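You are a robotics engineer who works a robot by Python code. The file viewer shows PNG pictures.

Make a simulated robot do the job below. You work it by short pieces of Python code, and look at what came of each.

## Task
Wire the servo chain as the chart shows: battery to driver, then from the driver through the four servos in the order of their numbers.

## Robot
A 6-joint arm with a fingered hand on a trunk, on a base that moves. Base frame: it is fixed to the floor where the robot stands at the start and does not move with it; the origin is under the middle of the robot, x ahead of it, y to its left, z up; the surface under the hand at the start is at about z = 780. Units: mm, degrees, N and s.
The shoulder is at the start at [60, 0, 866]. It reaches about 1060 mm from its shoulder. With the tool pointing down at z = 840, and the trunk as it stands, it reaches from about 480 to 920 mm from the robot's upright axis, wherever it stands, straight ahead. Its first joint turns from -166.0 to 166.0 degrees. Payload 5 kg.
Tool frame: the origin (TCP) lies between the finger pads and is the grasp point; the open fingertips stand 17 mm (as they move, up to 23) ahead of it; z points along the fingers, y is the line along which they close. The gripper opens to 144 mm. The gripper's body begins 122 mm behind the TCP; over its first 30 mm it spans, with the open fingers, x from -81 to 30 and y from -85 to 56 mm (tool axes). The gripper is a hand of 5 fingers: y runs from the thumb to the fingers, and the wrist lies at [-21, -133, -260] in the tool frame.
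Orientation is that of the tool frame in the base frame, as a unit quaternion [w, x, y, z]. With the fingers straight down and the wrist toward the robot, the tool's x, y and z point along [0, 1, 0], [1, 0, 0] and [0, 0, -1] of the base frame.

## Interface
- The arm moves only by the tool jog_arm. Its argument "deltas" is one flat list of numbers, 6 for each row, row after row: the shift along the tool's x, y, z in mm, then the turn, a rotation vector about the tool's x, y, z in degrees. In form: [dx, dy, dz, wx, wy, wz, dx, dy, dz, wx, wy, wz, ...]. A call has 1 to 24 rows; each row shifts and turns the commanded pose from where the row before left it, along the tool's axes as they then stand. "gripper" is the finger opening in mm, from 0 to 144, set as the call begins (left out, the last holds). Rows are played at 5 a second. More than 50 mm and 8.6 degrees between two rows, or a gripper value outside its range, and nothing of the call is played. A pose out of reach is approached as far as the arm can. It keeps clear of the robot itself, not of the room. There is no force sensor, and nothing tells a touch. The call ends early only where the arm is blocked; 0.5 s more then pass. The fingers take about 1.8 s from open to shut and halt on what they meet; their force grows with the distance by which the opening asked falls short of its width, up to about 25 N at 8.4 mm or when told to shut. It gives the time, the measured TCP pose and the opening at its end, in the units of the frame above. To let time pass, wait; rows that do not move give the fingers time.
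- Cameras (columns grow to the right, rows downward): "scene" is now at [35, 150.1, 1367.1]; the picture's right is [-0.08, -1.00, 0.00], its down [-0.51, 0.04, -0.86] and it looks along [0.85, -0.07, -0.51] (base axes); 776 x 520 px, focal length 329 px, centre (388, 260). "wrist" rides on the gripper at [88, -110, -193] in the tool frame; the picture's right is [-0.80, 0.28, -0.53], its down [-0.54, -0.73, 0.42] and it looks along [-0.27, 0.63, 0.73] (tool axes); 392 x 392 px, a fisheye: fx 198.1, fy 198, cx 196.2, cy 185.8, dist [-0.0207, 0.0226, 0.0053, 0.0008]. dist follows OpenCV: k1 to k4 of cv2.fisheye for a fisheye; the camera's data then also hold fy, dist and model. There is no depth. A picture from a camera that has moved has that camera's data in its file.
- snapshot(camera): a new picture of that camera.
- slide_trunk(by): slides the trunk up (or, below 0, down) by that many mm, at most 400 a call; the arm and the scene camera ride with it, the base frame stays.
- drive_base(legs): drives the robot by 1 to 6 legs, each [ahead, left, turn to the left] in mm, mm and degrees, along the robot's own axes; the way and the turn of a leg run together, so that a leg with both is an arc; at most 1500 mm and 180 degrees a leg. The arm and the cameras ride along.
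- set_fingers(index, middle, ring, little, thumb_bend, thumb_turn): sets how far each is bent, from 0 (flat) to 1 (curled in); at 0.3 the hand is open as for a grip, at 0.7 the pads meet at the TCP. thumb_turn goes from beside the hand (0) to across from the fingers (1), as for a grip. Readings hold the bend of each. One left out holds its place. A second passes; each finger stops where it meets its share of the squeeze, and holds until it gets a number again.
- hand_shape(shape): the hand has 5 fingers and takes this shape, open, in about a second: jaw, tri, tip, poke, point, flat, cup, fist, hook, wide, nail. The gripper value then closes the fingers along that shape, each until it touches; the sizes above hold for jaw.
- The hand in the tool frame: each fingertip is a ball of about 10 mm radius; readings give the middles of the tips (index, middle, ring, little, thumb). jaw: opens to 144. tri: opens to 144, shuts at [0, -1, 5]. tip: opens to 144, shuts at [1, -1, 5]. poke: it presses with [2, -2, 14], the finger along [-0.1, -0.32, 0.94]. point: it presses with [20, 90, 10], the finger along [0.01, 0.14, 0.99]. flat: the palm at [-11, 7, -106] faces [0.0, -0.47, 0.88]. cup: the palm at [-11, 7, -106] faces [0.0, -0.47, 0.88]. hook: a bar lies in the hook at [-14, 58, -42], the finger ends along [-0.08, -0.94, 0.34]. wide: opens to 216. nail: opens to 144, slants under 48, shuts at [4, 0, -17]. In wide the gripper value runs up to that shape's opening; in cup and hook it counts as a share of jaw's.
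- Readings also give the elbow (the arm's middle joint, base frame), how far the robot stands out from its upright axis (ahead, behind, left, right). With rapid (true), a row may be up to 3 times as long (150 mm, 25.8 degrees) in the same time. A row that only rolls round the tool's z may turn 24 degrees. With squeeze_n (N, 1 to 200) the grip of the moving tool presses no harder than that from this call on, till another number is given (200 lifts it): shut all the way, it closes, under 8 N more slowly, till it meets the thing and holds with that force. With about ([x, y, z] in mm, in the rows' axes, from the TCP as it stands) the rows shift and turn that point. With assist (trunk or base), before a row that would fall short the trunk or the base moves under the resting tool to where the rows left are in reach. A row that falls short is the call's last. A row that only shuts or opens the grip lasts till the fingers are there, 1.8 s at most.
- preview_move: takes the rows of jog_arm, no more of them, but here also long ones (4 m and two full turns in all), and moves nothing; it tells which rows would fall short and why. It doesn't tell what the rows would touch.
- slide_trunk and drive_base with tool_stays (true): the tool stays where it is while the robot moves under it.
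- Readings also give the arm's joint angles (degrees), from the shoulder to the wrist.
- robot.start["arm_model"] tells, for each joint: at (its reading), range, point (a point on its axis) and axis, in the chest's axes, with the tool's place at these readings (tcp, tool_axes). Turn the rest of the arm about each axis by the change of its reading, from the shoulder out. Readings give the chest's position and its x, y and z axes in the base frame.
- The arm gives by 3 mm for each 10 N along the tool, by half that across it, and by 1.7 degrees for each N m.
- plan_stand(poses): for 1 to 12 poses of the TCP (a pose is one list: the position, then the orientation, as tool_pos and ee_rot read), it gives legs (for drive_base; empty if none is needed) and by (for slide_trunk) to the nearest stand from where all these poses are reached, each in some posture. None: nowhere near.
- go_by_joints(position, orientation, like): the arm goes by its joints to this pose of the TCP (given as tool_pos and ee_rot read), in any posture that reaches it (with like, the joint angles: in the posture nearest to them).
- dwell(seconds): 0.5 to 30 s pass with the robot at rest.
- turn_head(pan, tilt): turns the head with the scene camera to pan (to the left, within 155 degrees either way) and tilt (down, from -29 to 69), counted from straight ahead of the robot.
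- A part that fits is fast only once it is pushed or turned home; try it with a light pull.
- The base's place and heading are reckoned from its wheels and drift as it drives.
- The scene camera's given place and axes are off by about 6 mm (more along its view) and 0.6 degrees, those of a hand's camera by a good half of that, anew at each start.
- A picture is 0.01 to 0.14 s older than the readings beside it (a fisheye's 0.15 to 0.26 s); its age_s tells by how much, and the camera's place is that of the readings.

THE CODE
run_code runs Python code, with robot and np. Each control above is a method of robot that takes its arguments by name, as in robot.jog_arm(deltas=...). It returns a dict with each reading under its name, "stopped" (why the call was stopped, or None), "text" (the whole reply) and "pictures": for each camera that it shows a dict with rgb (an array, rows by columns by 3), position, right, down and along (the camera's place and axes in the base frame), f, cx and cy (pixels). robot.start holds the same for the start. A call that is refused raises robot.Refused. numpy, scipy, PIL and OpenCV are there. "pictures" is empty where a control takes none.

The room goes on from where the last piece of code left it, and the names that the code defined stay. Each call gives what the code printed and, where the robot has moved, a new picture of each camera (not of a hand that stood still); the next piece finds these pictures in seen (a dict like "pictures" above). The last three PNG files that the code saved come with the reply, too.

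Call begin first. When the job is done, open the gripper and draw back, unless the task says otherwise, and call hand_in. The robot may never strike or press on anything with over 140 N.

Request:
begin()

```text
The code runs in /workdir/runs/start0.
t: 0.0
tool_pos: [374.8, 386.7, 903.7]
ee_rot: [-0.001, 0.707, 0.707, -0.001]
finger_gap: 143.7
shape: jaw
bend: [0.3, 0.3, 0.3, 0.3, 0.3, 0.97]
fingertips: [[9.0, 81.3, 5.3], [-15.3, 81.7, 5.6], [-39.2, 83.2, -0.1], [-60.1, 79.8, -24.9], [0.2, -83.4, 2.9]]
joint angles: [-63.5, -6.5, 0.0, 110.0, -57.9, 74.7, 55.8]
elbow: [58.1, 0.1, 1224.0]
trunk travel left (down, up): [-275.0, 315.0]
robot x, y, heading: [-0.7, -3.2, 0.0]
stands out: [483.0, 319.0, 492.0, 319.0]
chest position: [-0.4, 0.9, 865.3]
chest axes: [[1.0, 0.0, -0.0002], [0.0, 1.0, -0.0012], [0.0002, 0.0012, 1.0]]
head pan, tilt: [-4.5, 31.0]
at 0 s; pictures: scene, wrist
```

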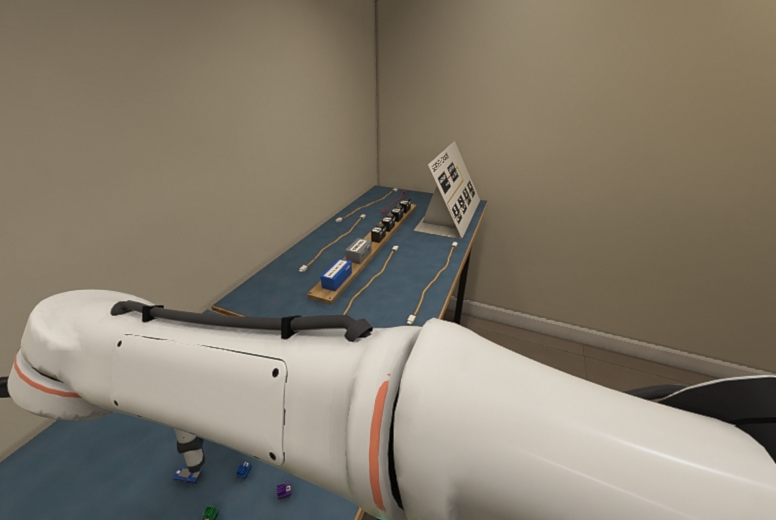

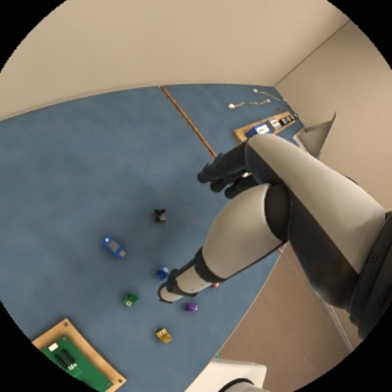

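```python
import numpy as np, cv2, pprint
from PIL import Image
s=robot.start
for k,v in s.items():
    if k=='pictures':
        for c,p in v.items():
            print(c,{a:(b if a!='rgb' else b.shape) for a,b in p.items()})
    else: print(k,':',v)
im=s['pictures']['scene']['rgb']
Image.fromarray(im[120:340,260:520]).resize((1300,1100),Image.LANCZOS).save('a.png')
Image.fromarray(s['pictures']['wrist']['rgb']).resize((1176,1176),Image.LANCZOS).save('b.png')
```

```text
stopped : None
text : t: 0.0
tool_pos: [374.8, 386.7, 903.7]
ee_rot: [-0.001, 0.707, 0.707, -0.001]
finger_gap: 143.7
shape: jaw
bend: [0.3, 0.3, 0.3, 0.3, 0.3, 0.97]
fingertips: [[9.0, 81.3, 5.3], [-15.3, 81.7, 5.6], [-39.2, 83.2, -0.1], [-60.1, 79.8, -24.9], [0.2, -83.4, 2.9]]
joint angles: [-63.5, -6.5, 0.0, 110.0, -57.9, 74.7, 55.8]
elbow: [58.1, 0.1, 1224.0]
trunk travel left (down, up): [-275.0, 315.0]
robot x, y, heading: [-0.7, -3.2, 0.0]
stands out: [483.0, 319.0, 492.0, 319.0]
chest position: [-0.4, 0.9, 865.3]
chest axes: [[1.0, 0.0, -0.0002], [0.0, 1.0, -0.0012], [0.0002, 0.0012, 1.0]]
head pan, tilt: [-4.5, 31.0]
t : 0.0
tool_pos : [374.8, 386.7, 903.7]
ee_rot : [-0.001, 0.707, 0.707, -0.001]
finger_gap : 143.7
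shape : jaw
bend : [0.3, 0.3, 0.3, 0.3, 0.3, 0.97]
fingertips : [[9.0, 81.3, 5.3], [-15.3, 81.7, 5.6], [-39.2, 83.2, -0.1], [-60.1, 79.8, -24.9], [0.2, -83.4, 2.9]]
joint angles : [-63.5, -6.5, 0.0, 110.0, -57.9, 74.7, 55.8]
elbow : [58.1, 0.1, 1224.0]
trunk travel left (down, up) : [-275.0, 315.0]
robot x, y, heading : [-0.7, -3.2, 0.0]
stands out : [483.0, 319.0, 492.0, 319.0]
chest position : [-0.4, 0.9, 865.3]
chest axes : [[1.0, 0.0, -0.0002], [0.0, 1.0, -0.0012], [0.0002, 0.0012, 1.0]]
head pan, tilt : [-4.5, 31.0]
scene {'position': array([  35. ,  150.1, 1367.1]), 'right': array([-0.0782, -0.9969,  0.0012]), 'down': array([-0.5129,  0.0392, -0.8575]), 'along': array([ 0.8549, -0.0677, -0.5144]), 'f': 329.3, 'cx': 388.0, 'cy': 260.0, 'age_s': 0.021, 'rgb': (520, 776, 3)}
wrist {'position': array([ 265.4,  474.5, 1094.7]), 'right': array([ 0.2862, -0.7954,  0.5343]), 'down': array([-0.7252, -0.5442, -0.4217]), 'along': array([ 0.6262, -0.2668, -0.7326]), 'f': 198.1, 'cx': 196.2, 'cy': 185.8, 'fy': 198.0, 'dist': array([-0.0207,  0.0226,  0.0053,  0.0008]), 'model': 'fisheye', 'age_s': 0.162, 'rgb': (392, 392, 3)}
arm_model : {'at': [-63.48, -6.5, 0.0, 110.03, -57.85, 74.67, 55.77], 'range': [[-164.0, 164.0], [-84.0, 118.0], [0.0, 0.0], [2.0, 147.0], [-164.0, 164.0], [-164.0, 164.0], [-172.0, 172.0]], 'point': [[59.9, -0.9, -171.4], [59.9, -1.1, 0.3], [54.5, -12.0, 105.7], [59.3, -2.6, 356.1], [120.4, 119.8, 363.6], [241.5, 362.6, 298.7], [283.6, 362.7, 242.8]], 'axis': [[0.0002, 0.0012, -1.0], [-0.8947, 0.4466, 0.0004], [0.0, 0.0, 0.0], [-0.8947, 0.4466, 0.0004], [0.4342, 0.8702, -0.2328], [-0.2716, 0.4885, -0.8293], [0.6012, 0.0016, -0.7991]], 'slides': [False, False, False, False, False, False, False], 'tcp': [374.6, 384.4, 38.4], 'tool_axes': [[-0.0003, 1.0, 0.0017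], [1.0, 0.0003, -0.0008], [-0.0008, 0.0017, -1.0]]}
at 0 s; pictures: a.png, b.png
```

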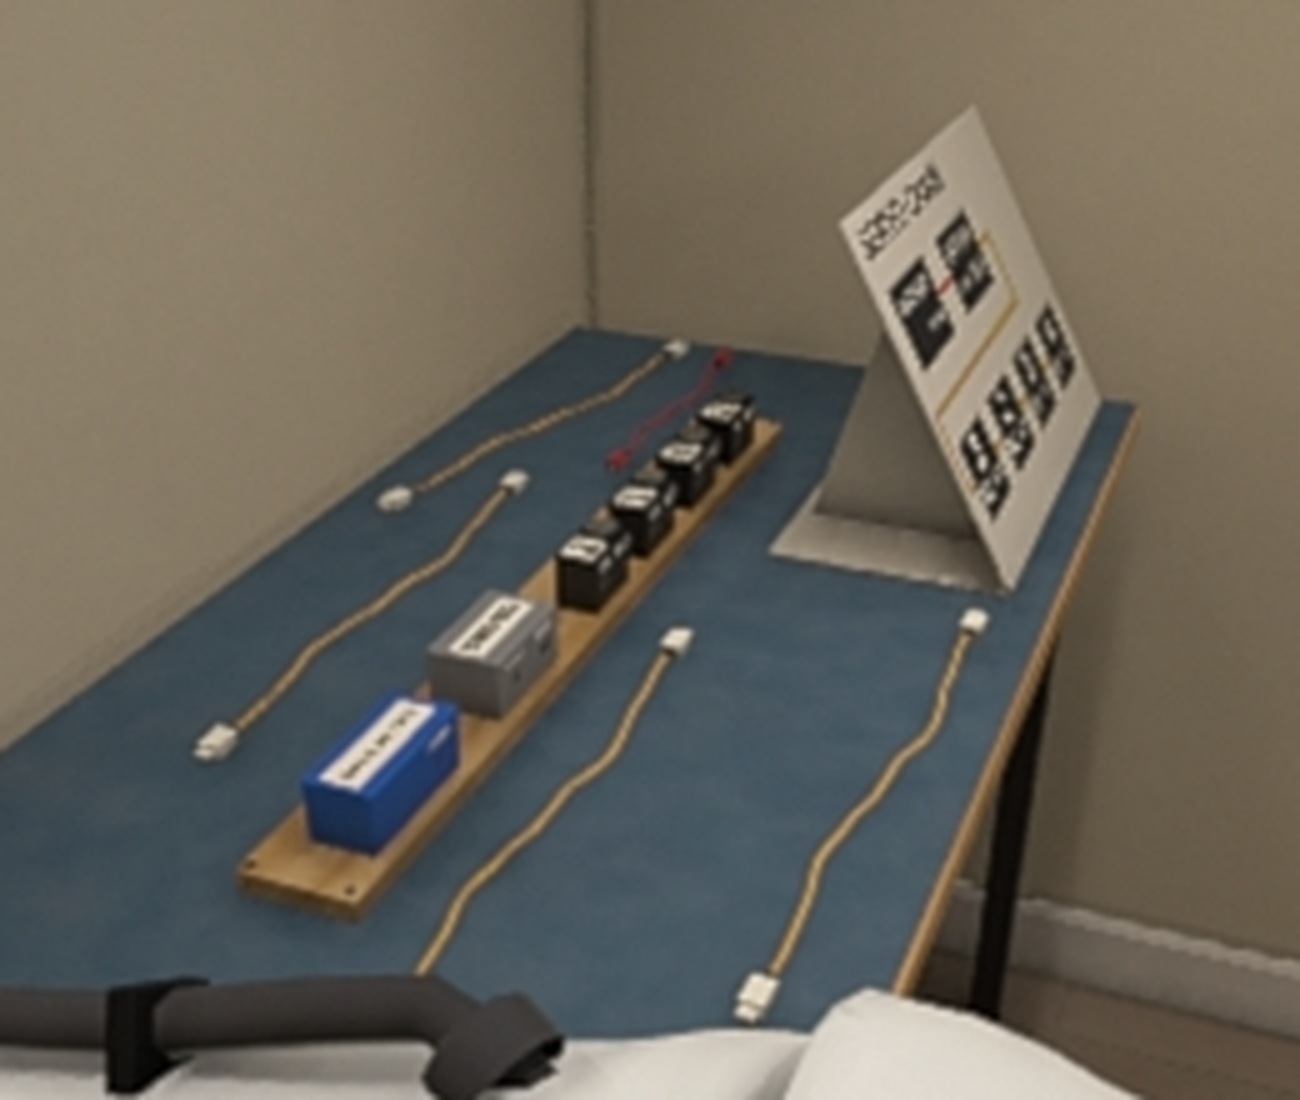

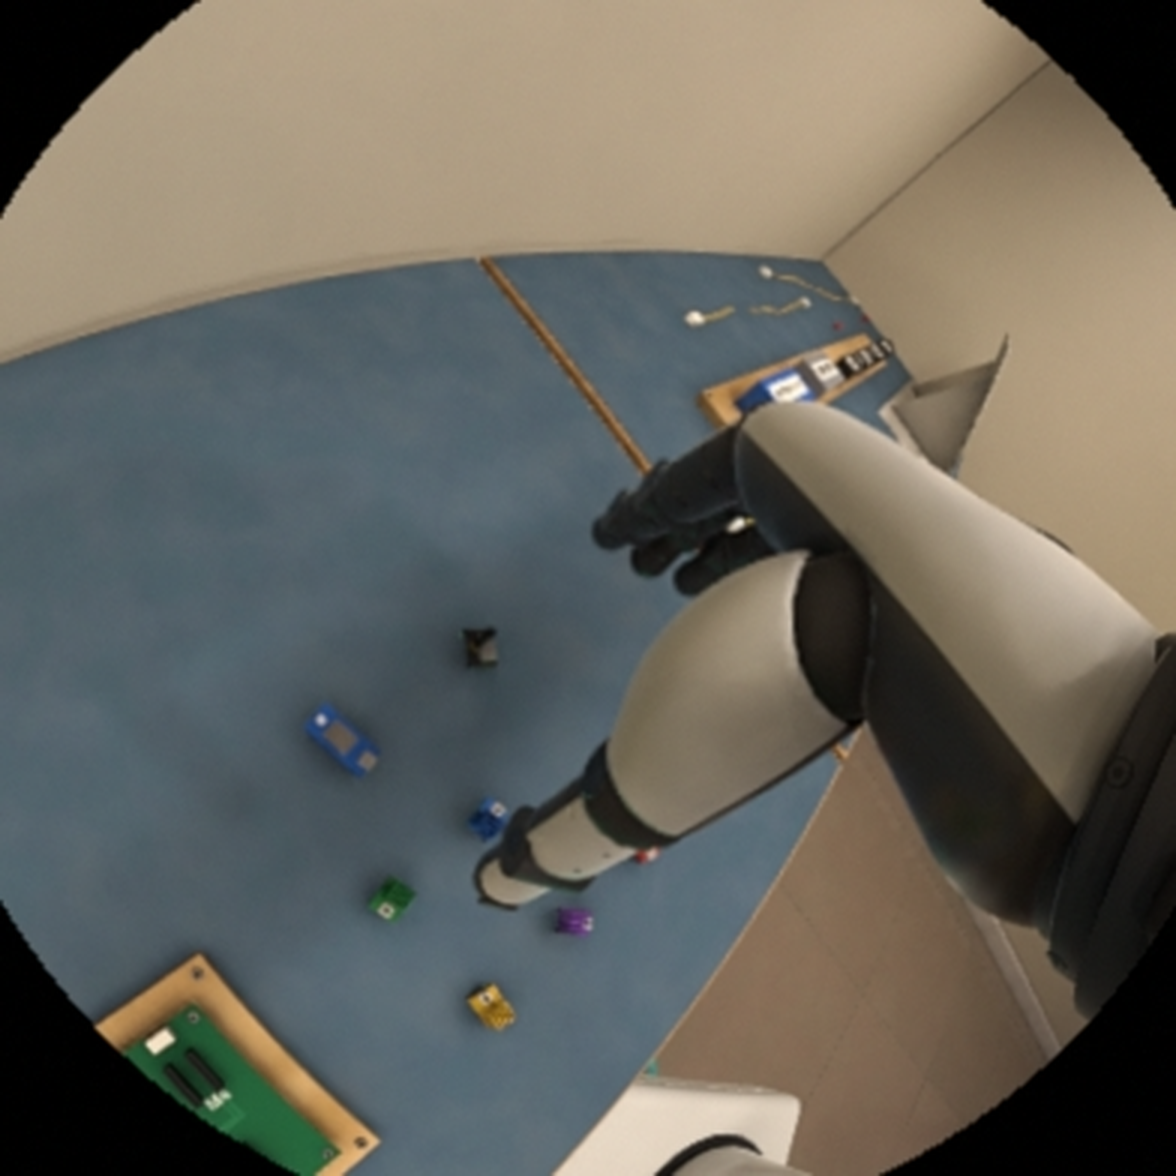

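```python
import time
from scipy.spatial.transform import Rotation as Rot
def ray(p,u,v):
    if p.get('model')=='fisheye':
        K=np.array([[p['f'],0,p['cx']],[0,p['fy'],p['cy']],[0,0,1.]])
        x=(u-p['cx'])/p['f']; y=(v-p['cy'])/p['fy']; td=np.hypot(x,y); th=td; k=p['dist']
        for _ in range(20):
            th=td/(1+k[0]*th**2+k[1]*th**4+k[2]*th**6+k[3]*th**8)
        s_=np.sin(th)/max(td,1e-9)
        d=np.array([x*s_,y*s_,np.cos(th)])
    else:
        d=np.array([(u-p['cx'])/p['f'],(v-p['cy'])/p['f'],1.])
    w=d[0]*np.array(p['right'])+d[1]*np.array(p['down'])+d[2]*np.array(p['along'])
    return w/np.linalg.norm(w)
def onz(p,u,v,z=780):
    d=ray(p,u,v); o=np.array(p['position']); return o+d*(z-o[2])/d[2]
def proj(p,X):
    X=np.atleast_2d(np.array(X,float))-np.array(p['position'])
    c=np.stack([X@np.array(p['right']),X@np.array(p['down']),X@np.array(p['along'])],1)
    if p.get('model')=='fisheye':
        r=np.hypot(c[:,0],c[:,1]); th=np.arctan2(r,c[:,2]); k=p['dist']
        td=th*(1+k[0]*th**2+k[1]*th**4+k[2]*th**6+k[3]*th**8)
        o=np.stack([p['cx']+p['f']*td*c[:,0]/np.maximum(r,1e-9),p['cy']+p['fy']*td*c[:,1]/np.maximum(r,1e-9)],1)
    else:
        o=np.stack([p['cx']+p['f']*c[:,0]/c[:,2],p['cy']+p['f']*c[:,1]/c[:,2]],1)
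    return o
p=s['pictures']['scene']
for n,uv in dict(corner_far_l=(376,185),corner_far_r=(487,201),near_l=(212,308),edge=(441,320),edge2=(358,515),board_nl=(308,296),board_nr=(332,303),board_f=(416,206),chart1=(462,238),chart2=(480,200)).items():
    print(n,onz(p,*uv).round())
ims=[]
for pan,tilt in [(-60,40),(-130,40),(60,45),(130,40)]:
    r=robot.turn_head(pan=pan,tilt=tilt); 
    pp=r['pictures'].get('scene') or robot.snapshot(camera='scene')['pictures']['scene']
    ims.append(pp)
    print(pp['position'],r['t'])
look=ims
Image.fromarray(np.vstack([np.hstack([ims[0]['rgb'],ims[1]['rgb']]),np.hstack([ims[2]['rgb'],ims[3]['rgb']])])).save('a.png')
```

```text
corner_far_l [1828.   76.  780.]
corner_far_r [1539. -460.  780.]
near_l [789. 582. 780.]
edge [691. -43. 780.]
edge2 [267. 177. 780.]
board_nl [824. 323. 780.]
board_nr [786. 250. 780.]
board_f [1500. -100.  780.]
chart1 [1155. -228.  780.]
chart2 [1555. -430.  780.]
[ -15.    80.  1352.5] 1.6
[-117.3   88.9 1352.5] 3.5
[ -16.9  231.4 1344.7] 6.7
[-117.2  226.1 1352.2] 8.5
at 8 s; pictures: scene, wrist, a.png
```

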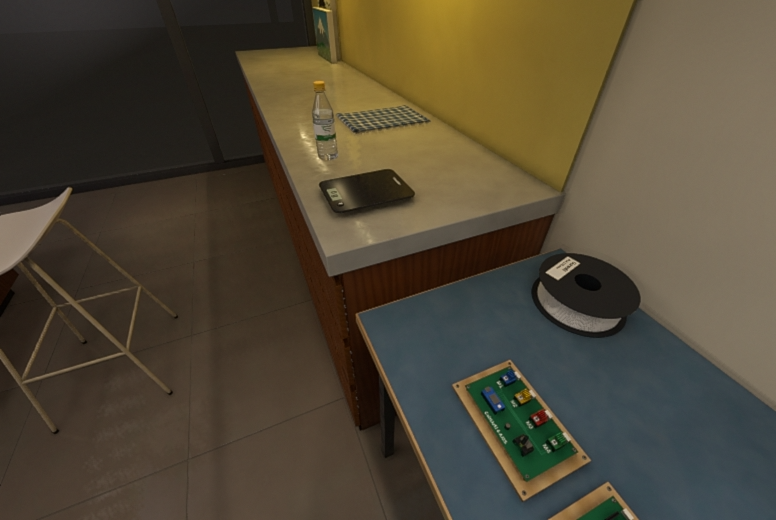

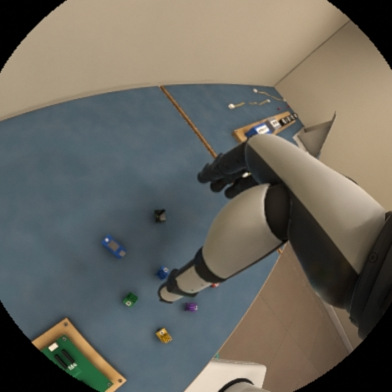

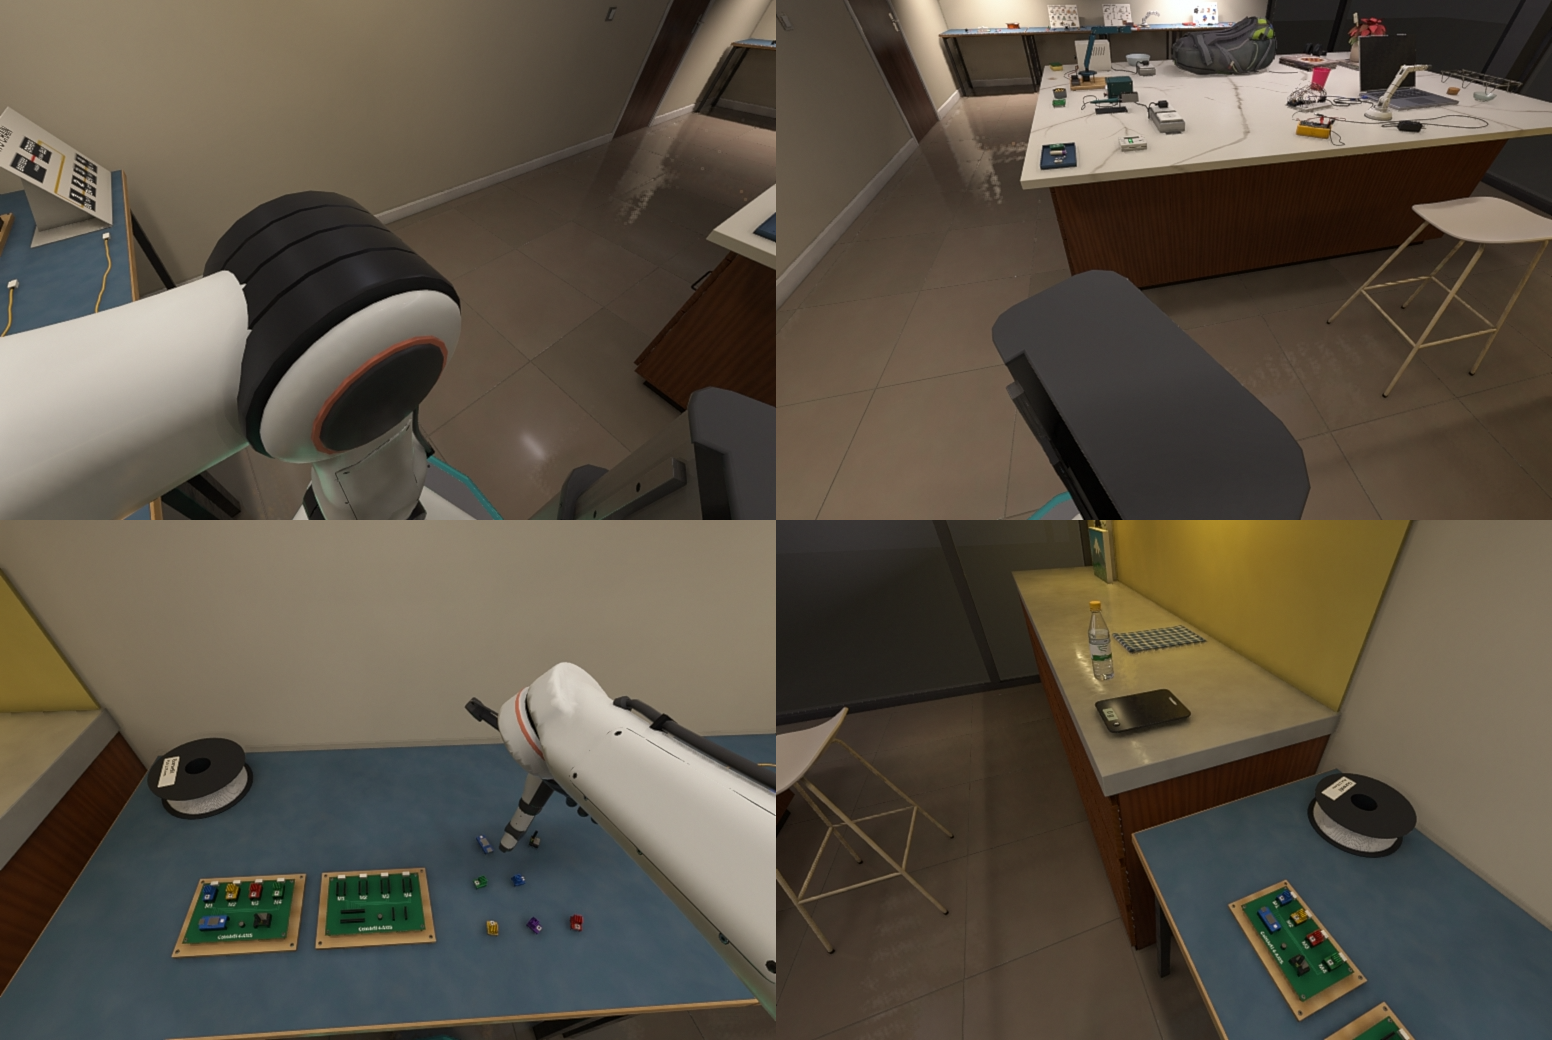

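```python
A=np.radians(-26.6); U=np.array([np.cos(A),np.sin(A),0]); N=np.array([-np.sin(A),np.cos(A),0])
def un(X): return np.array([X@U,X@N,X[2]])
print('island foot',un(onz(look[0],637,370,0)).round(), 'top',un(onz(look[0],707,238,900)).round())
print('wall foot',un(onz(look[0],400,218,0)).round(),un(onz(look[0],610,143,0)).round())
print('leg',un(onz(look[0],238,512,0)).round())
print('island',un(onz(look[1],1023-776,184,900)).round(),un(onz(look[1],1552-776,135,900)).round())
print('stool',un(onz(look[1],1385-776,396,0)).round(),un(onz(look[1],1328-776,323,0)).round())
print('base',un(onz(look[0],430,460,300)).round(),un(onz(look[0],500,518,300)).round())
print('edge',un(onz(look[2],10,1038-520,780)).round(),un(onz(look[2],750,1003-520,780)).round())
r=robot.slide_trunk(by=250); print(r['text'])
r=robot.turn_head(pan=-40,tilt=69)
```

```text
island foot [   17. -1344.     0.] top [  60. -896.  900.]
wall foot [ 1657. -1169.     0.] [ 1629. -3992.     0.]
leg [478. 317.   0.]
island [  55. -934.  900.] [-1914.  -885.   900.]
stool [-1227.  -441.     0.] [-1228.  -848.     0.]
base [ 182. -233.  300.] [ -23. -299.  300.]
edge [-627.  299.  780.] [411. 275. 780.]
t: 12.0
tool_pos: [374.3, 386.9, 1151.8]
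ee_rot: [0.0, 0.707, 0.707, -0.002]
finger_gap: 143.7
shape: jaw
bend: [0.3, 0.3, 0.3, 0.3, 0.3, 0.97]
fingertips: [[9.0, 81.3, 5.3], [-15.3, 81.7, 5.6], [-39.2, 83.2, -0.1], [-60.1, 79.8, -24.9], [0.2, -83.4, 2.9]]
joint angles: [-63.4, -6.5, 0.0, 110.1, -57.9, 74.7, 55.7]
elbow: [60.5, 1.0, 1472.3]
trunk travel left (down, up): [-525.0, 65.0]
robot x, y, heading: [-0.7, -3.2, 0.0]
stands out: [483.0, 319.0, 492.0, 319.0]
chest position: [-0.7, 2.3, 1116.0]
chest axes: [[1.0, 0.0, -0.0001], [0.0, 1.0, -0.0013], [0.0001, 0.0013, 1.0]]
head pan, tilt: [129.9, 40.1]
at 15 s; pictures: scene, wrist
```

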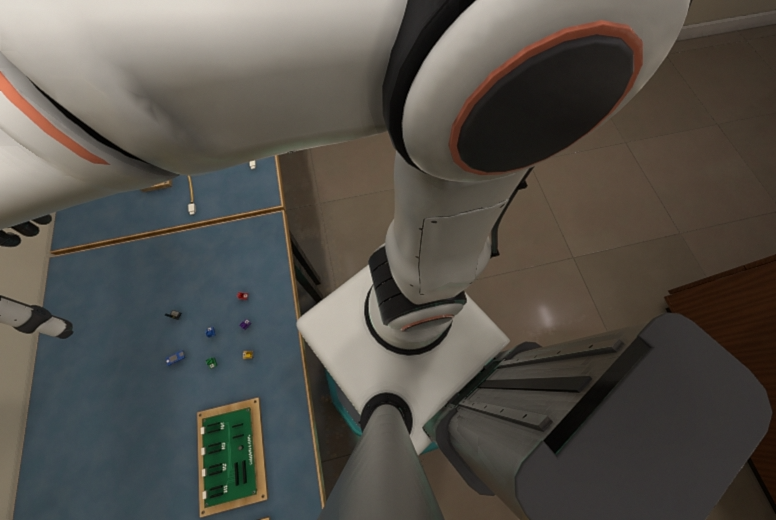

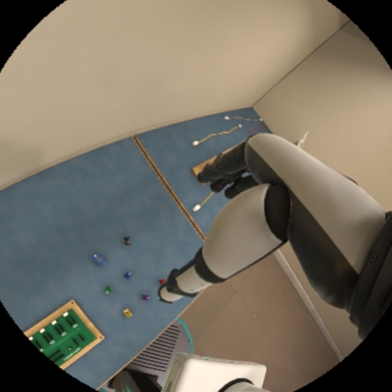

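```python
d=-180*N; e=900*U
r=robot.drive_base(legs=[[d[0],d[1],0],[e[0],e[1],0],[0,0,63.4]]); print(r['text'])
r=robot.turn_head(pan=-10,tilt=50)
```

```text
t: 23.5
tool_pos: [554.8, -56.6, 1152.9]
ee_rot: [0.001, 0.236, 0.972, 0.0]
finger_gap: 143.5
shape: jaw
bend: [0.3, 0.3, 0.3, 0.3, 0.3, 0.97]
fingertips: [[9.0, 81.3, 5.3], [-15.3, 81.7, 5.6], [-39.2, 83.2, -0.1], [-61.3, 80.5, -26.7], [0.2, -83.4, 2.9]]
joint angles: [-63.6, -6.5, 0.0, 110.0, -58.1, 74.9, 55.7]
elbow: [756.3, -515.8, 1472.5]
trunk travel left (down, up): [-525.0, 65.0]
robot x, y, heading: [725.9, -566.0, 62.7]
stands out: [482.0, 319.0, 492.0, 319.0]
chest position: [724.6, -565.9, 1114.6]
chest axes: [[0.4586, 0.8886, 0.0], [-0.8886, 0.4586, -0.0013], [-0.0012, 0.0006, 1.0]]
head pan, tilt: [-40.0, 68.7]
at 25 s; pictures: scene, wrist
```

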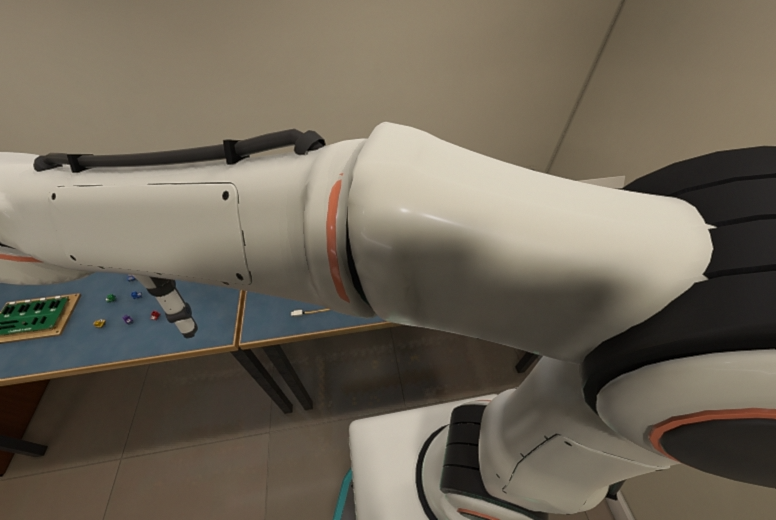

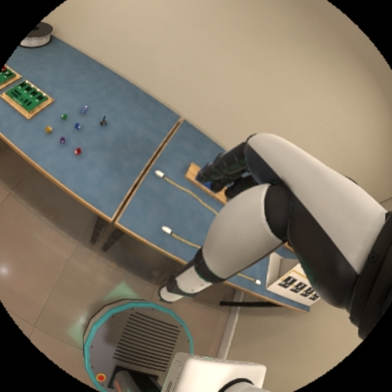

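```python
src='''
import numpy as np, cv2
from scipy.spatial.transform import Rotation as Rot, Slerp
B=np.stack([U,N,[0,0,1.]],1)   # bench axes in base frame
def q2R(q): return Rot.from_quat([q[1],q[2],q[3],q[0]]).as_matrix()
def R2q(R):
    q=Rot.from_matrix(R).as_quat(); return [float(q[3]),float(q[0]),float(q[1]),float(q[2])]
def Rz(a): return Rot.from_euler('z',a,degrees=True).as_matrix()
def Rx(a): return Rot.from_euler('x',a,degrees=True).as_matrix()
def Ry(a): return Rot.from_euler('y',a,degrees=True).as_matrix()
AM=robot.start['arm_model']
def fk(q,allp=False):
    R=np.eye(3); t=np.zeros(3); pts=[]
    for i in range(7):
        a=np.array(AM['axis'][i]); pt=np.array(AM['point'][i])
        pts.append(R@pt+t)
        if i==2: continue
        Ri=Rot.from_rotvec(a/np.linalg.norm(a)*np.radians(q[i]-AM['at'][i])).as_matrix()
        t=t+R@(pt-Ri@pt); R=R@Ri
    P=R@np.array(AM['tcp'])+t; RR=R@np.array(AM['tool_axes']).T
    return (P,RR,pts) if allp else (P,RR)
def chest(r): return np.array(r['chest position']), np.array(r['chest axes']).T
def fkw(r,q):
    c,C=chest(r); P,R=fk(q); return c+C@P, C@R
def pose(r): return np.array(r['tool_pos']), q2R(r['ee_rot'])
'''
exec(src)
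P,R=fkw(r,r['joint angles']); print(P,pose(r)[0],R.round(3),pose(r)[1].round(3))
q=list(r['joint angles']); q[0]=35
P,R=fkw(r,q); print(un(P))
r=robot.go_by_joints(position=P.tolist(),orientation=R2q(R),like=q); print(r['text'])
r=robot.turn_head(pan=-10,tilt=50)
```

```text
[ 555.29284444  -56.78997881 1152.67300423] [ 555.2  -56.3 1152.9] [[-0.888  0.459  0.   ]
 [ 0.459  0.888 -0.001]
 [-0.001 -0.001 -1.   ]] [[-0.889  0.459 -0.   ]
 [ 0.459  0.889 -0.002]
 [-0.    -0.002 -1.   ]]
[1275.47693654  208.26957715 1152.6749969 ]
t: 30.3
tool_pos: [1233.3, -385.3, 1153.0]
ee_rot: [0.0, 0.891, 0.454, -0.002]
finger_gap: 143.5
shape: jaw
bend: [0.3, 0.3, 0.3, 0.3, 0.3, 0.97]
fingertips: [[9.0, 81.3, 5.3], [-15.3, 81.7, 5.6], [-39.2, 83.2, -0.1], [-61.3, 80.5, -26.7], [0.2, -83.4, 2.9]]
joint angles: [34.8, -6.4, 0.0, 110.0, -58.1, 75.1, 56.0]
elbow: [753.7, -513.6, 1471.6]
trunk travel left (down, up): [-525.0, 65.0]
robot x, y, heading: [725.9, -566.0, 62.7]
stands out: [520.0, 319.0, 319.0, 474.0]
chest position: [726.5, -567.3, 1115.4]
chest axes: [[0.459, 0.8885, -0.0004], [-0.8885, 0.459, 0.0003], [0.0004, 0.0002, 1.0]]
head pan, tilt: [-9.9, 50.1]
at 31 s; pictures: scene, wrist
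```

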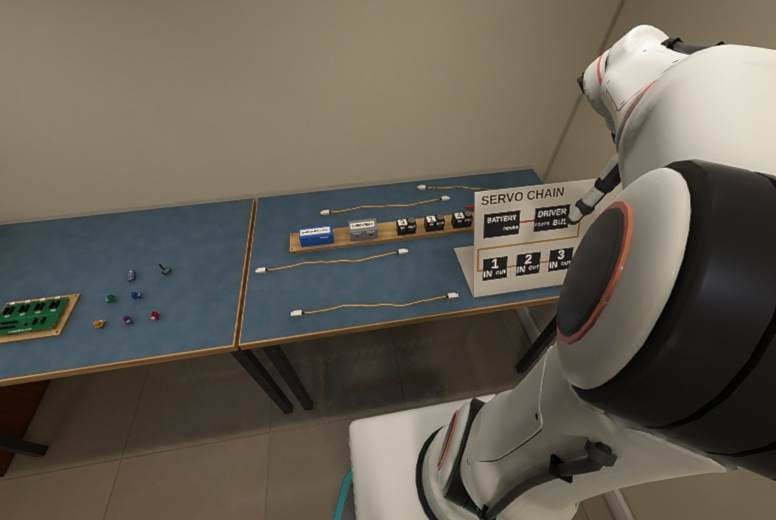

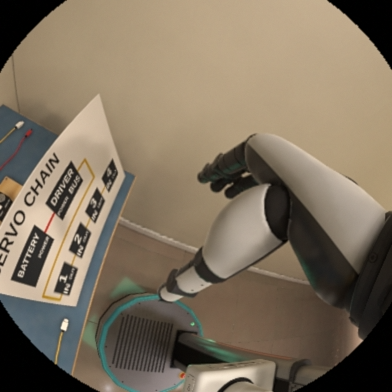

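```python
def crop(p,x0,y0,x1,y1,k,name=None,gamma=1.0):
    im=p['rgb'] if isinstance(p,dict) else p
    c=im[int(y0):int(y1),int(x0):int(x1)]
    if gamma!=1: c=(255*(c/255.)**gamma).astype(np.uint8)
    o=cv2.resize(c,None,fx=k,fy=k,interpolation=cv2.INTER_CUBIC)
    if name: Image.fromarray(o).save(name)
    return o
crop(seen['scene'],240,160,600,330,4,'a.png',0.8)
crop(seen['wrist'],0,90,160,350,4,'b.png',0.8);
```

```text
at 31 s; pictures: a.png, b.png
```

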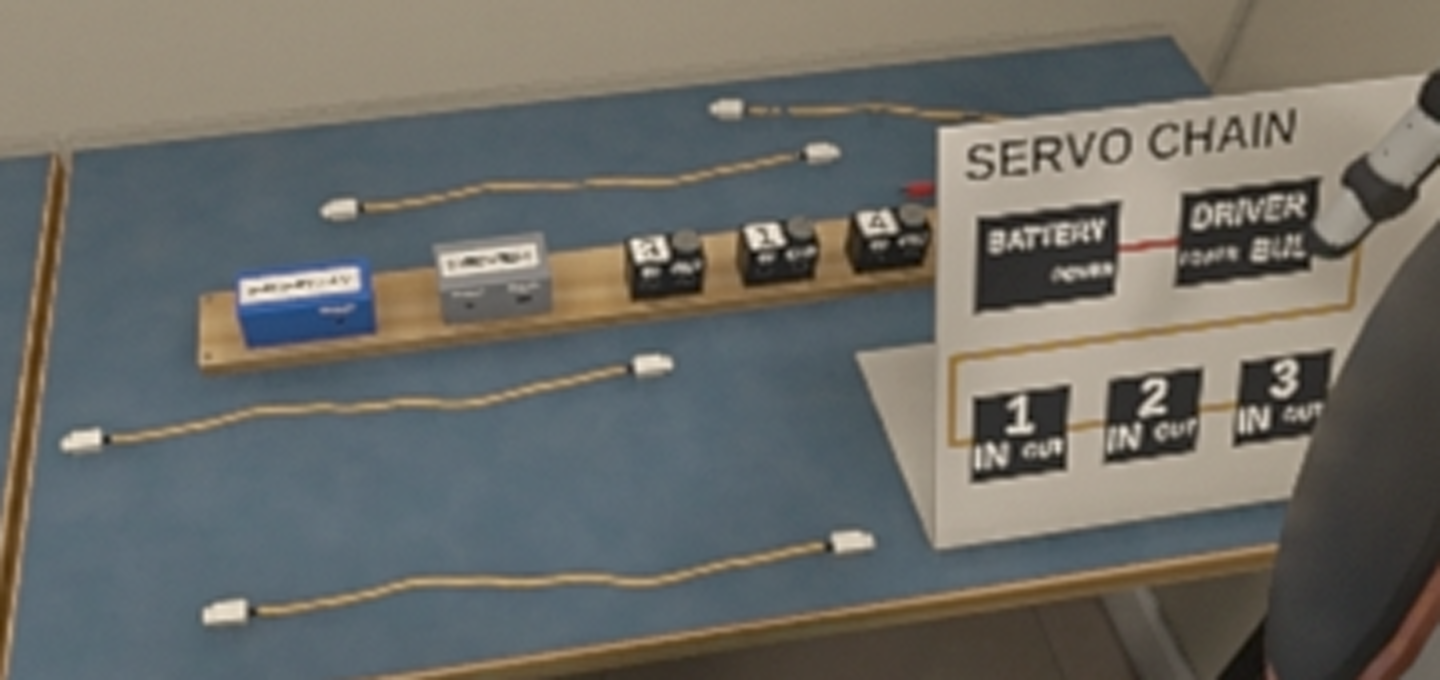

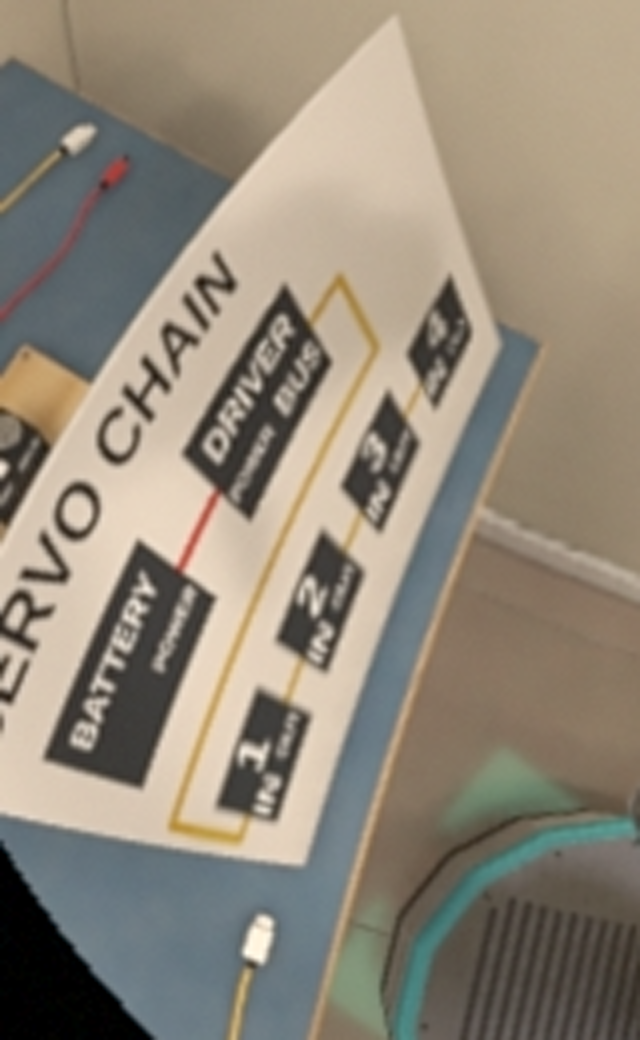

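```python
src2='''
from scipy.optimize import least_squares
RNG=np.array(AM['range']); JI=[0,1,3,4,5,6]
def ik(P,R,q0,c,C):
    Pl=C.T@(P-c); Rl=C.T@R
    def f(x):
        q=np.zeros(7); q[JI]=x
        p_,R_=fk(q)
        return np.r_[p_-Pl,200*Rot.from_matrix(R_@Rl.T).as_rotvec()]
    x0=np.clip(np.array(q0,float)[JI],RNG[JI,0]+.01,RNG[JI,1]-.01)
    o=least_squares(f,x0,bounds=(RNG[JI,0],RNG[JI,1]),max_nfev=60)
    q=np.zeros(7); q[JI]=o.x
    return q,np.linalg.norm(o.fun)
S={}
def upd(r):
    S['r']=r; return r
def cur():
    P,R=pose(S['r']); return B.T@P, B.T@R
def rows_to(P0,R0,P1,R1,step=40,astep=7):
    rv=Rot.from_matrix(R0.T@R1).as_rotvec()
    n=int(max(1,np.ceil(np.linalg.norm(P1-P0)/step),np.ceil(np.degrees(np.linalg.norm(rv))/astep)))
    rows=[]; Rk=R0.copy()
    for k in range(n):
        rows.append(list(Rk.T@((P1-P0)/n))+list(np.degrees(rv)/n))
        Rk=Rk@Rot.from_rotvec(rv/n).as_matrix()
    return rows
def brief(r=None):
    r=r or S['r']; P,R=pose(r)
    print('t',r['t'],'P',(B.T@P).round(1),'q',r['joint angles'],'gap',r['finger_gap'],'stop',r['stopped'])
def play(rows,**kw):
    for i in range(0,len(rows),24):
        r=upd(robot.jog_arm(deltas=[float(x) for row in rows[i:i+24] for x in row],**kw))
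        if r['stopped']: print('STOPPED',r['stopped']); break
    return r
def move(P,R=None,step=40,astep=7,**kw):
    P0,R0=cur()
    if R is None: R=R0
    return play(rows_to(P0,R0,np.array(P,float),R,step,astep),**kw)
def preview(P,R):
    P0,R0=cur()
    rows=rows_to(P0,R0,np.array(P,float),R,100,20)
    return robot.preview_move(deltas=[float(x) for row in rows for x in row])['text']
def tob(p):
    o=dict(p)
    for k in ('position','right','down','along'): o[k]=B.T@np.array(p[k])
    return o
def snap(cam='wrist'):
    r=robot.snapshot(camera=cam); p=tob(r['pictures'][cam])
    if 'tool_pos' in r: upd(r)
    p['P'],p['R']=cur(); return p
RD=np.array([[-1,0,0],[0,1,0],[0,0,-1.]])  # tool down, y away from robot (bench frame)
'''
exec(src2)
upd(r); brief()
c,C=chest(r)
for P in [(900,450,1150),(750,500,950),(1000,500,950)]:
    q,e=ik(B@np.array(P,float),B@RD,r['joint angles'],c,C); print(P,q.round(),e)
print(preview((900,450,1150),RD))
t=robot.snapshot(camera='wrist'); print(t.keys())
```

```text
t 31.3 P [1275.4  207.7 1153.1] q [34.7, -6.3, 0.0, 110.0, -58.2, 75.2, 55.9] gap 143.5 stop None
(900, 450, 1150) [  1.  -1.   0. 105. -10.  46. -15.] 2.478476466816428e-12
(750, 500, 950) [-16.  21.   0. 108. -36.  21.  37.] 2.130381433581248e-12
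(1000, 500, 950) [ 13.  20.   0. 109.  23.  20. -42.] 1.6019389517636142e-12
every row is in reach
fingertips at the last pose, as now bent (base frame): [[1033.0, 76.0, 1146.0], [1056.0, 65.0, 1145.0], [1077.0, 56.0, 1151.0], [1096.0, 44.0, 1178.0], [968.0, -75.0, 1147.0]]
dict_keys(['stopped', 'text', 'taken', 'pictures'])
at 31 s; pictures: scene, wrist
```

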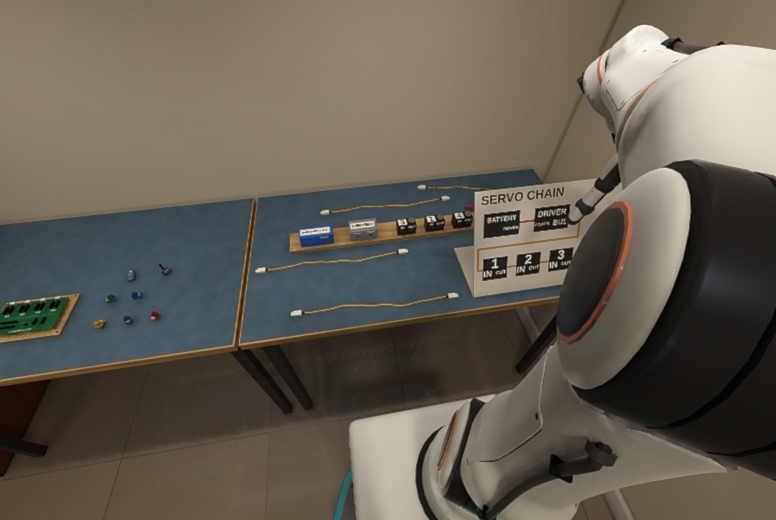

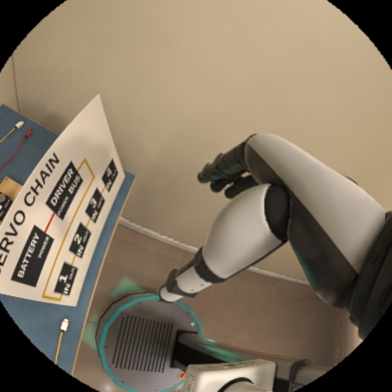

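```python
def tri(obs):
    A_=np.zeros((3,3)); b=np.zeros(3)
    for p,(u,v) in obs:
        d=ray(p,u,v); M=np.eye(3)-np.outer(d,d); A_+=M; b+=M@np.array(p['position'])
    X=np.linalg.solve(A_,b)
    return X,[ (proj(p,X)[0]-uv).round(1).tolist() for p,uv in obs]
s0=tob(robot.start['pictures']['scene']); s1=tob(seen['scene']); w1=tob(seen['wrist'])
print('TL',tri([(s0,(428,163.5)),(s1,(474.5,191.5))]))
print('TR',tri([(s0,(454.5,141)),(w1,(99,94))]))
print('BL',tri([(s0,(461.5,238)),(s1,(473.5,297)),(w1,(76,306))]))
print('BR',onz(w1,125,176))
print('foot back',onz(s1,454,248),onz(s0,414,230))
for n,uv in dict(A0=(260,270),A1=(403,251),B0=(296,313),B1=(453,295),C0=(325,212),C1=(445,198),D0=(421,187),R0=(469,207),edge=(300,335),back=(400,182),corner=(532,169),brd=(290,252),brd2=(290,234)).items(): print(n,onz(s1,*uv,783).round())
print('D1',onz(w1,20,125,783).round(),'R1',onz(w1,29,133,783).round(),'corner',onz(w1,2,105).round(),onz(w1,136,176).round())
```

```text
TL (array([1101.38329376,  458.09113538, 1060.24426788]), [[0.3, 0.5], [-0.0, -0.9]])
TR (array([1505.69564658,  444.57979962, 1063.04264736]), [[2.0, 0.6], [-3.5, -2.2]])
BL (array([1103.36770849,  307.61464216,  795.22415989]), [[0.8, 0.2], [1.4, 0.5], [-2.4, 0.6]])
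BR [1528.42875198  293.11789166  780.        ]
foot back [1110.39810735  514.30775775  780.        ] [1132.17326966  509.04760902  780.        ]
A0 [488. 535. 783.]
A1 [942. 530. 783.]
B0 [597. 358. 783.]
B1 [1049.  335.  783.]
C0 [704. 767. 783.]
C1 [1155.  762.  783.]
D0 [1082.  843.  783.]
R0 [1227.  696.  783.]
edge [607. 288. 783.]
back [1008.  890.  783.]
corner [1564.  874.  783.]
brd [580. 594. 783.]
brd2 [579. 677. 783.]
D1 [1517.  716.  783.] R1 [1506.  665.  783.] corner [1556.  848.  780.] [1547.  259.  780.]
at 31 s; pictures: none, as the robot has not moved
```

```python
move((900,450,1153),RD); brief()
V=[]
V.append(snap())
move((900,520,900),RD); brief(); V.append(snap())
crop(V[-1],0,0,392,392,3,'a.png');
```

```text
t 35.3 P [ 900.1  449.4 1151.7] q [1.7, -1.7, 0.0, 105.4, -9.7, 45.5, -15.4] gap 143.5 stop None
t 37.1 P [899.2 519.5 900.5] q [1.1, 25.3, 0.0, 108.5, 3.9, 11.2, -11.0] gap 143.5 stop None
at 37 s; pictures: scene, wrist, a.png
```

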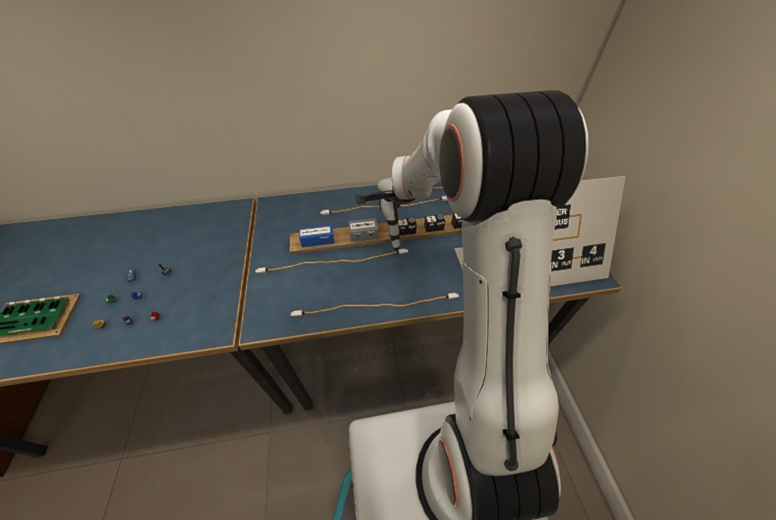

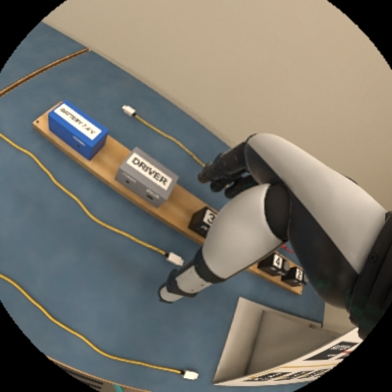

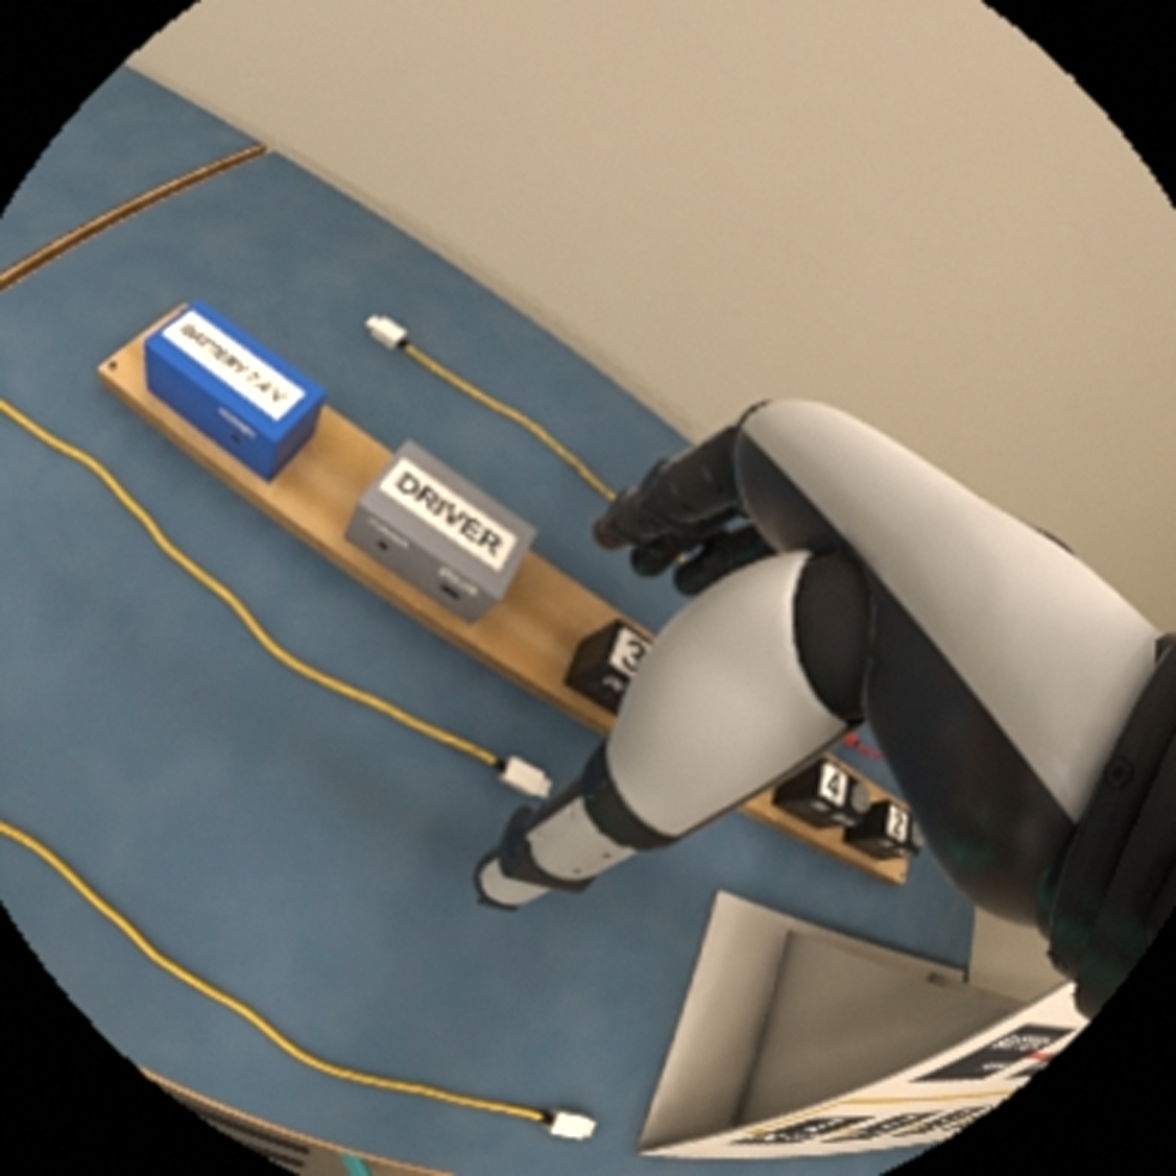

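```python
for sh in ['tip','nail','tri']:
    r=upd(robot.hand_shape(shape=sh)); print(sh,r['fingertips'],r['bend'],r['finger_gap'])
    ims=[snap()]
    for g in [40,25,12]:
        r=upd(robot.jog_arm(deltas=[0]*6,gripper=g)); print(g,r['fingertips'],r['bend'],r['finger_gap'],r['tool_pos'])
        if g in(25,12): ims.append(snap())
    Image.fromarray(np.hstack([crop(i,130,110,330,320,2.5) for i in ims])).save(sh+'.png')
```

```text
tip [[0.5, 80.8, 4.9], [-13.5, -4.7, -63.4], [-35.2, -9.8, -75.2], [-51.1, -14.7, -79.9], [0.2, -83.4, 2.9]] [0.3, 0.91, 0.94, 0.93, 0.31, 0.97] 142.9
40 [[1.4, 28.6, 5.7], [-12.9, -4.9, -66.3], [-35.4, -9.5, -78.3], [-52.0, -12.2, -87.9], [-0.3, -31.6, 3.9]] [0.59, 0.93, 0.95, 0.96, 0.58, 1.0] 42.2 [1036.7, 62.0, 900.4]
25 [[1.5, 21.3, 4.6], [-11.4, -4.8, -65.9], [-35.0, -10.3, -78.7], [-51.7, -11.3, -88.2], [-0.1, -23.4, 3.9]] [0.63, 0.93, 0.95, 0.96, 0.63, 1.0] 24.8 [1036.7, 62.1, 900.4]
12 [[0.6, 14.3, 5.9], [-11.7, -4.9, -67.9], [-35.0, -10.3, -78.7], [-51.7, -11.3, -88.2], [-0.2, -15.8, 3.3]] [0.67, 0.93, 0.95, 0.96, 0.67, 1.0] 11.1 [1036.7, 62.1, 900.4]
nail [[-0.4, 79.9, 4.1], [-11.5, -5.5, -67.5], [-35.0, -10.3, -78.7], [-51.7, -11.3, -88.2], [-0.2, -81.0, 2.7]] [0.31, 0.93, 0.95, 0.96, 0.33, 0.98] 131.1
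40 [[2.0, 31.2, -15.2], [-11.5, -5.5, -67.5], [-35.0, -10.3, -78.7], [-51.7, -11.3, -88.2], [2.2, -31.6, -17.5]] [0.7, 0.93, 0.95, 0.96, 0.48, 1.0] 40.4 [1036.7, 62.0, 900.4]
25 [[2.9, 22.9, -16.2], [-12.8, -6.1, -67.4], [-35.0, -10.3, -78.7], [-50.3, -10.2, -88.3], [3.3, -24.3, -18.1]] [0.72, 0.93, 0.95, 0.96, 0.49, 1.0] 25.9 [1036.7, 62.0, 900.4]
12 [[4.6, 16.1, -15.6], [-12.3, -5.6, -67.3], [-35.0, -10.3, -78.7], [-51.2, -11.7, -88.0], [3.1, -17.9, -16.9]] [0.73, 0.93, 0.95, 0.96, 0.52, 1.0] 11.7 [1036.7, 62.1, 900.4]
tri [[11.6, 80.1, 4.7], [-11.7, 72.7, 6.2], [-35.0, -10.3, -78.7], [-51.2, -12.1, -86.7], [1.0, -78.0, 4.1]] [0.31, 0.35, 0.95, 0.96, 0.34, 0.98] 133.4
40 [[12.3, 28.6, 6.4], [-12.6, 29.5, 5.6], [-35.0, -10.3, -78.7], [-52.5, -12.3, -87.5], [0.0, -29.4, 4.0]] [0.59, 0.6, 0.95, 0.96, 0.59, 1.0] 38.8 [1036.7, 62.1, 900.4]
25 [[12.1, 19.3, 5.6], [-12.4, 20.8, 4.9], [-35.0, -10.3, -78.7], [-52.5, -12.3, -87.5], [0.1, -21.9, 3.0]] [0.64, 0.64, 0.95, 0.96, 0.62, 1.0] 26.0 [1036.7, 62.1, 900.4]
12 [[12.3, 15.1, 6.0], [-12.8, 15.0, 4.0], [-35.0, -10.3, -78.7], [-52.5, -12.3, -87.5], [0.2, -16.5, 4.4]] [0.67, 0.67, 0.95, 0.96, 0.67, 1.0] 9.9 [1036.7, 62.0, 900.4]
at 56 s; pictures: scene, wrist, tip.png, nail.png, tri.png
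```

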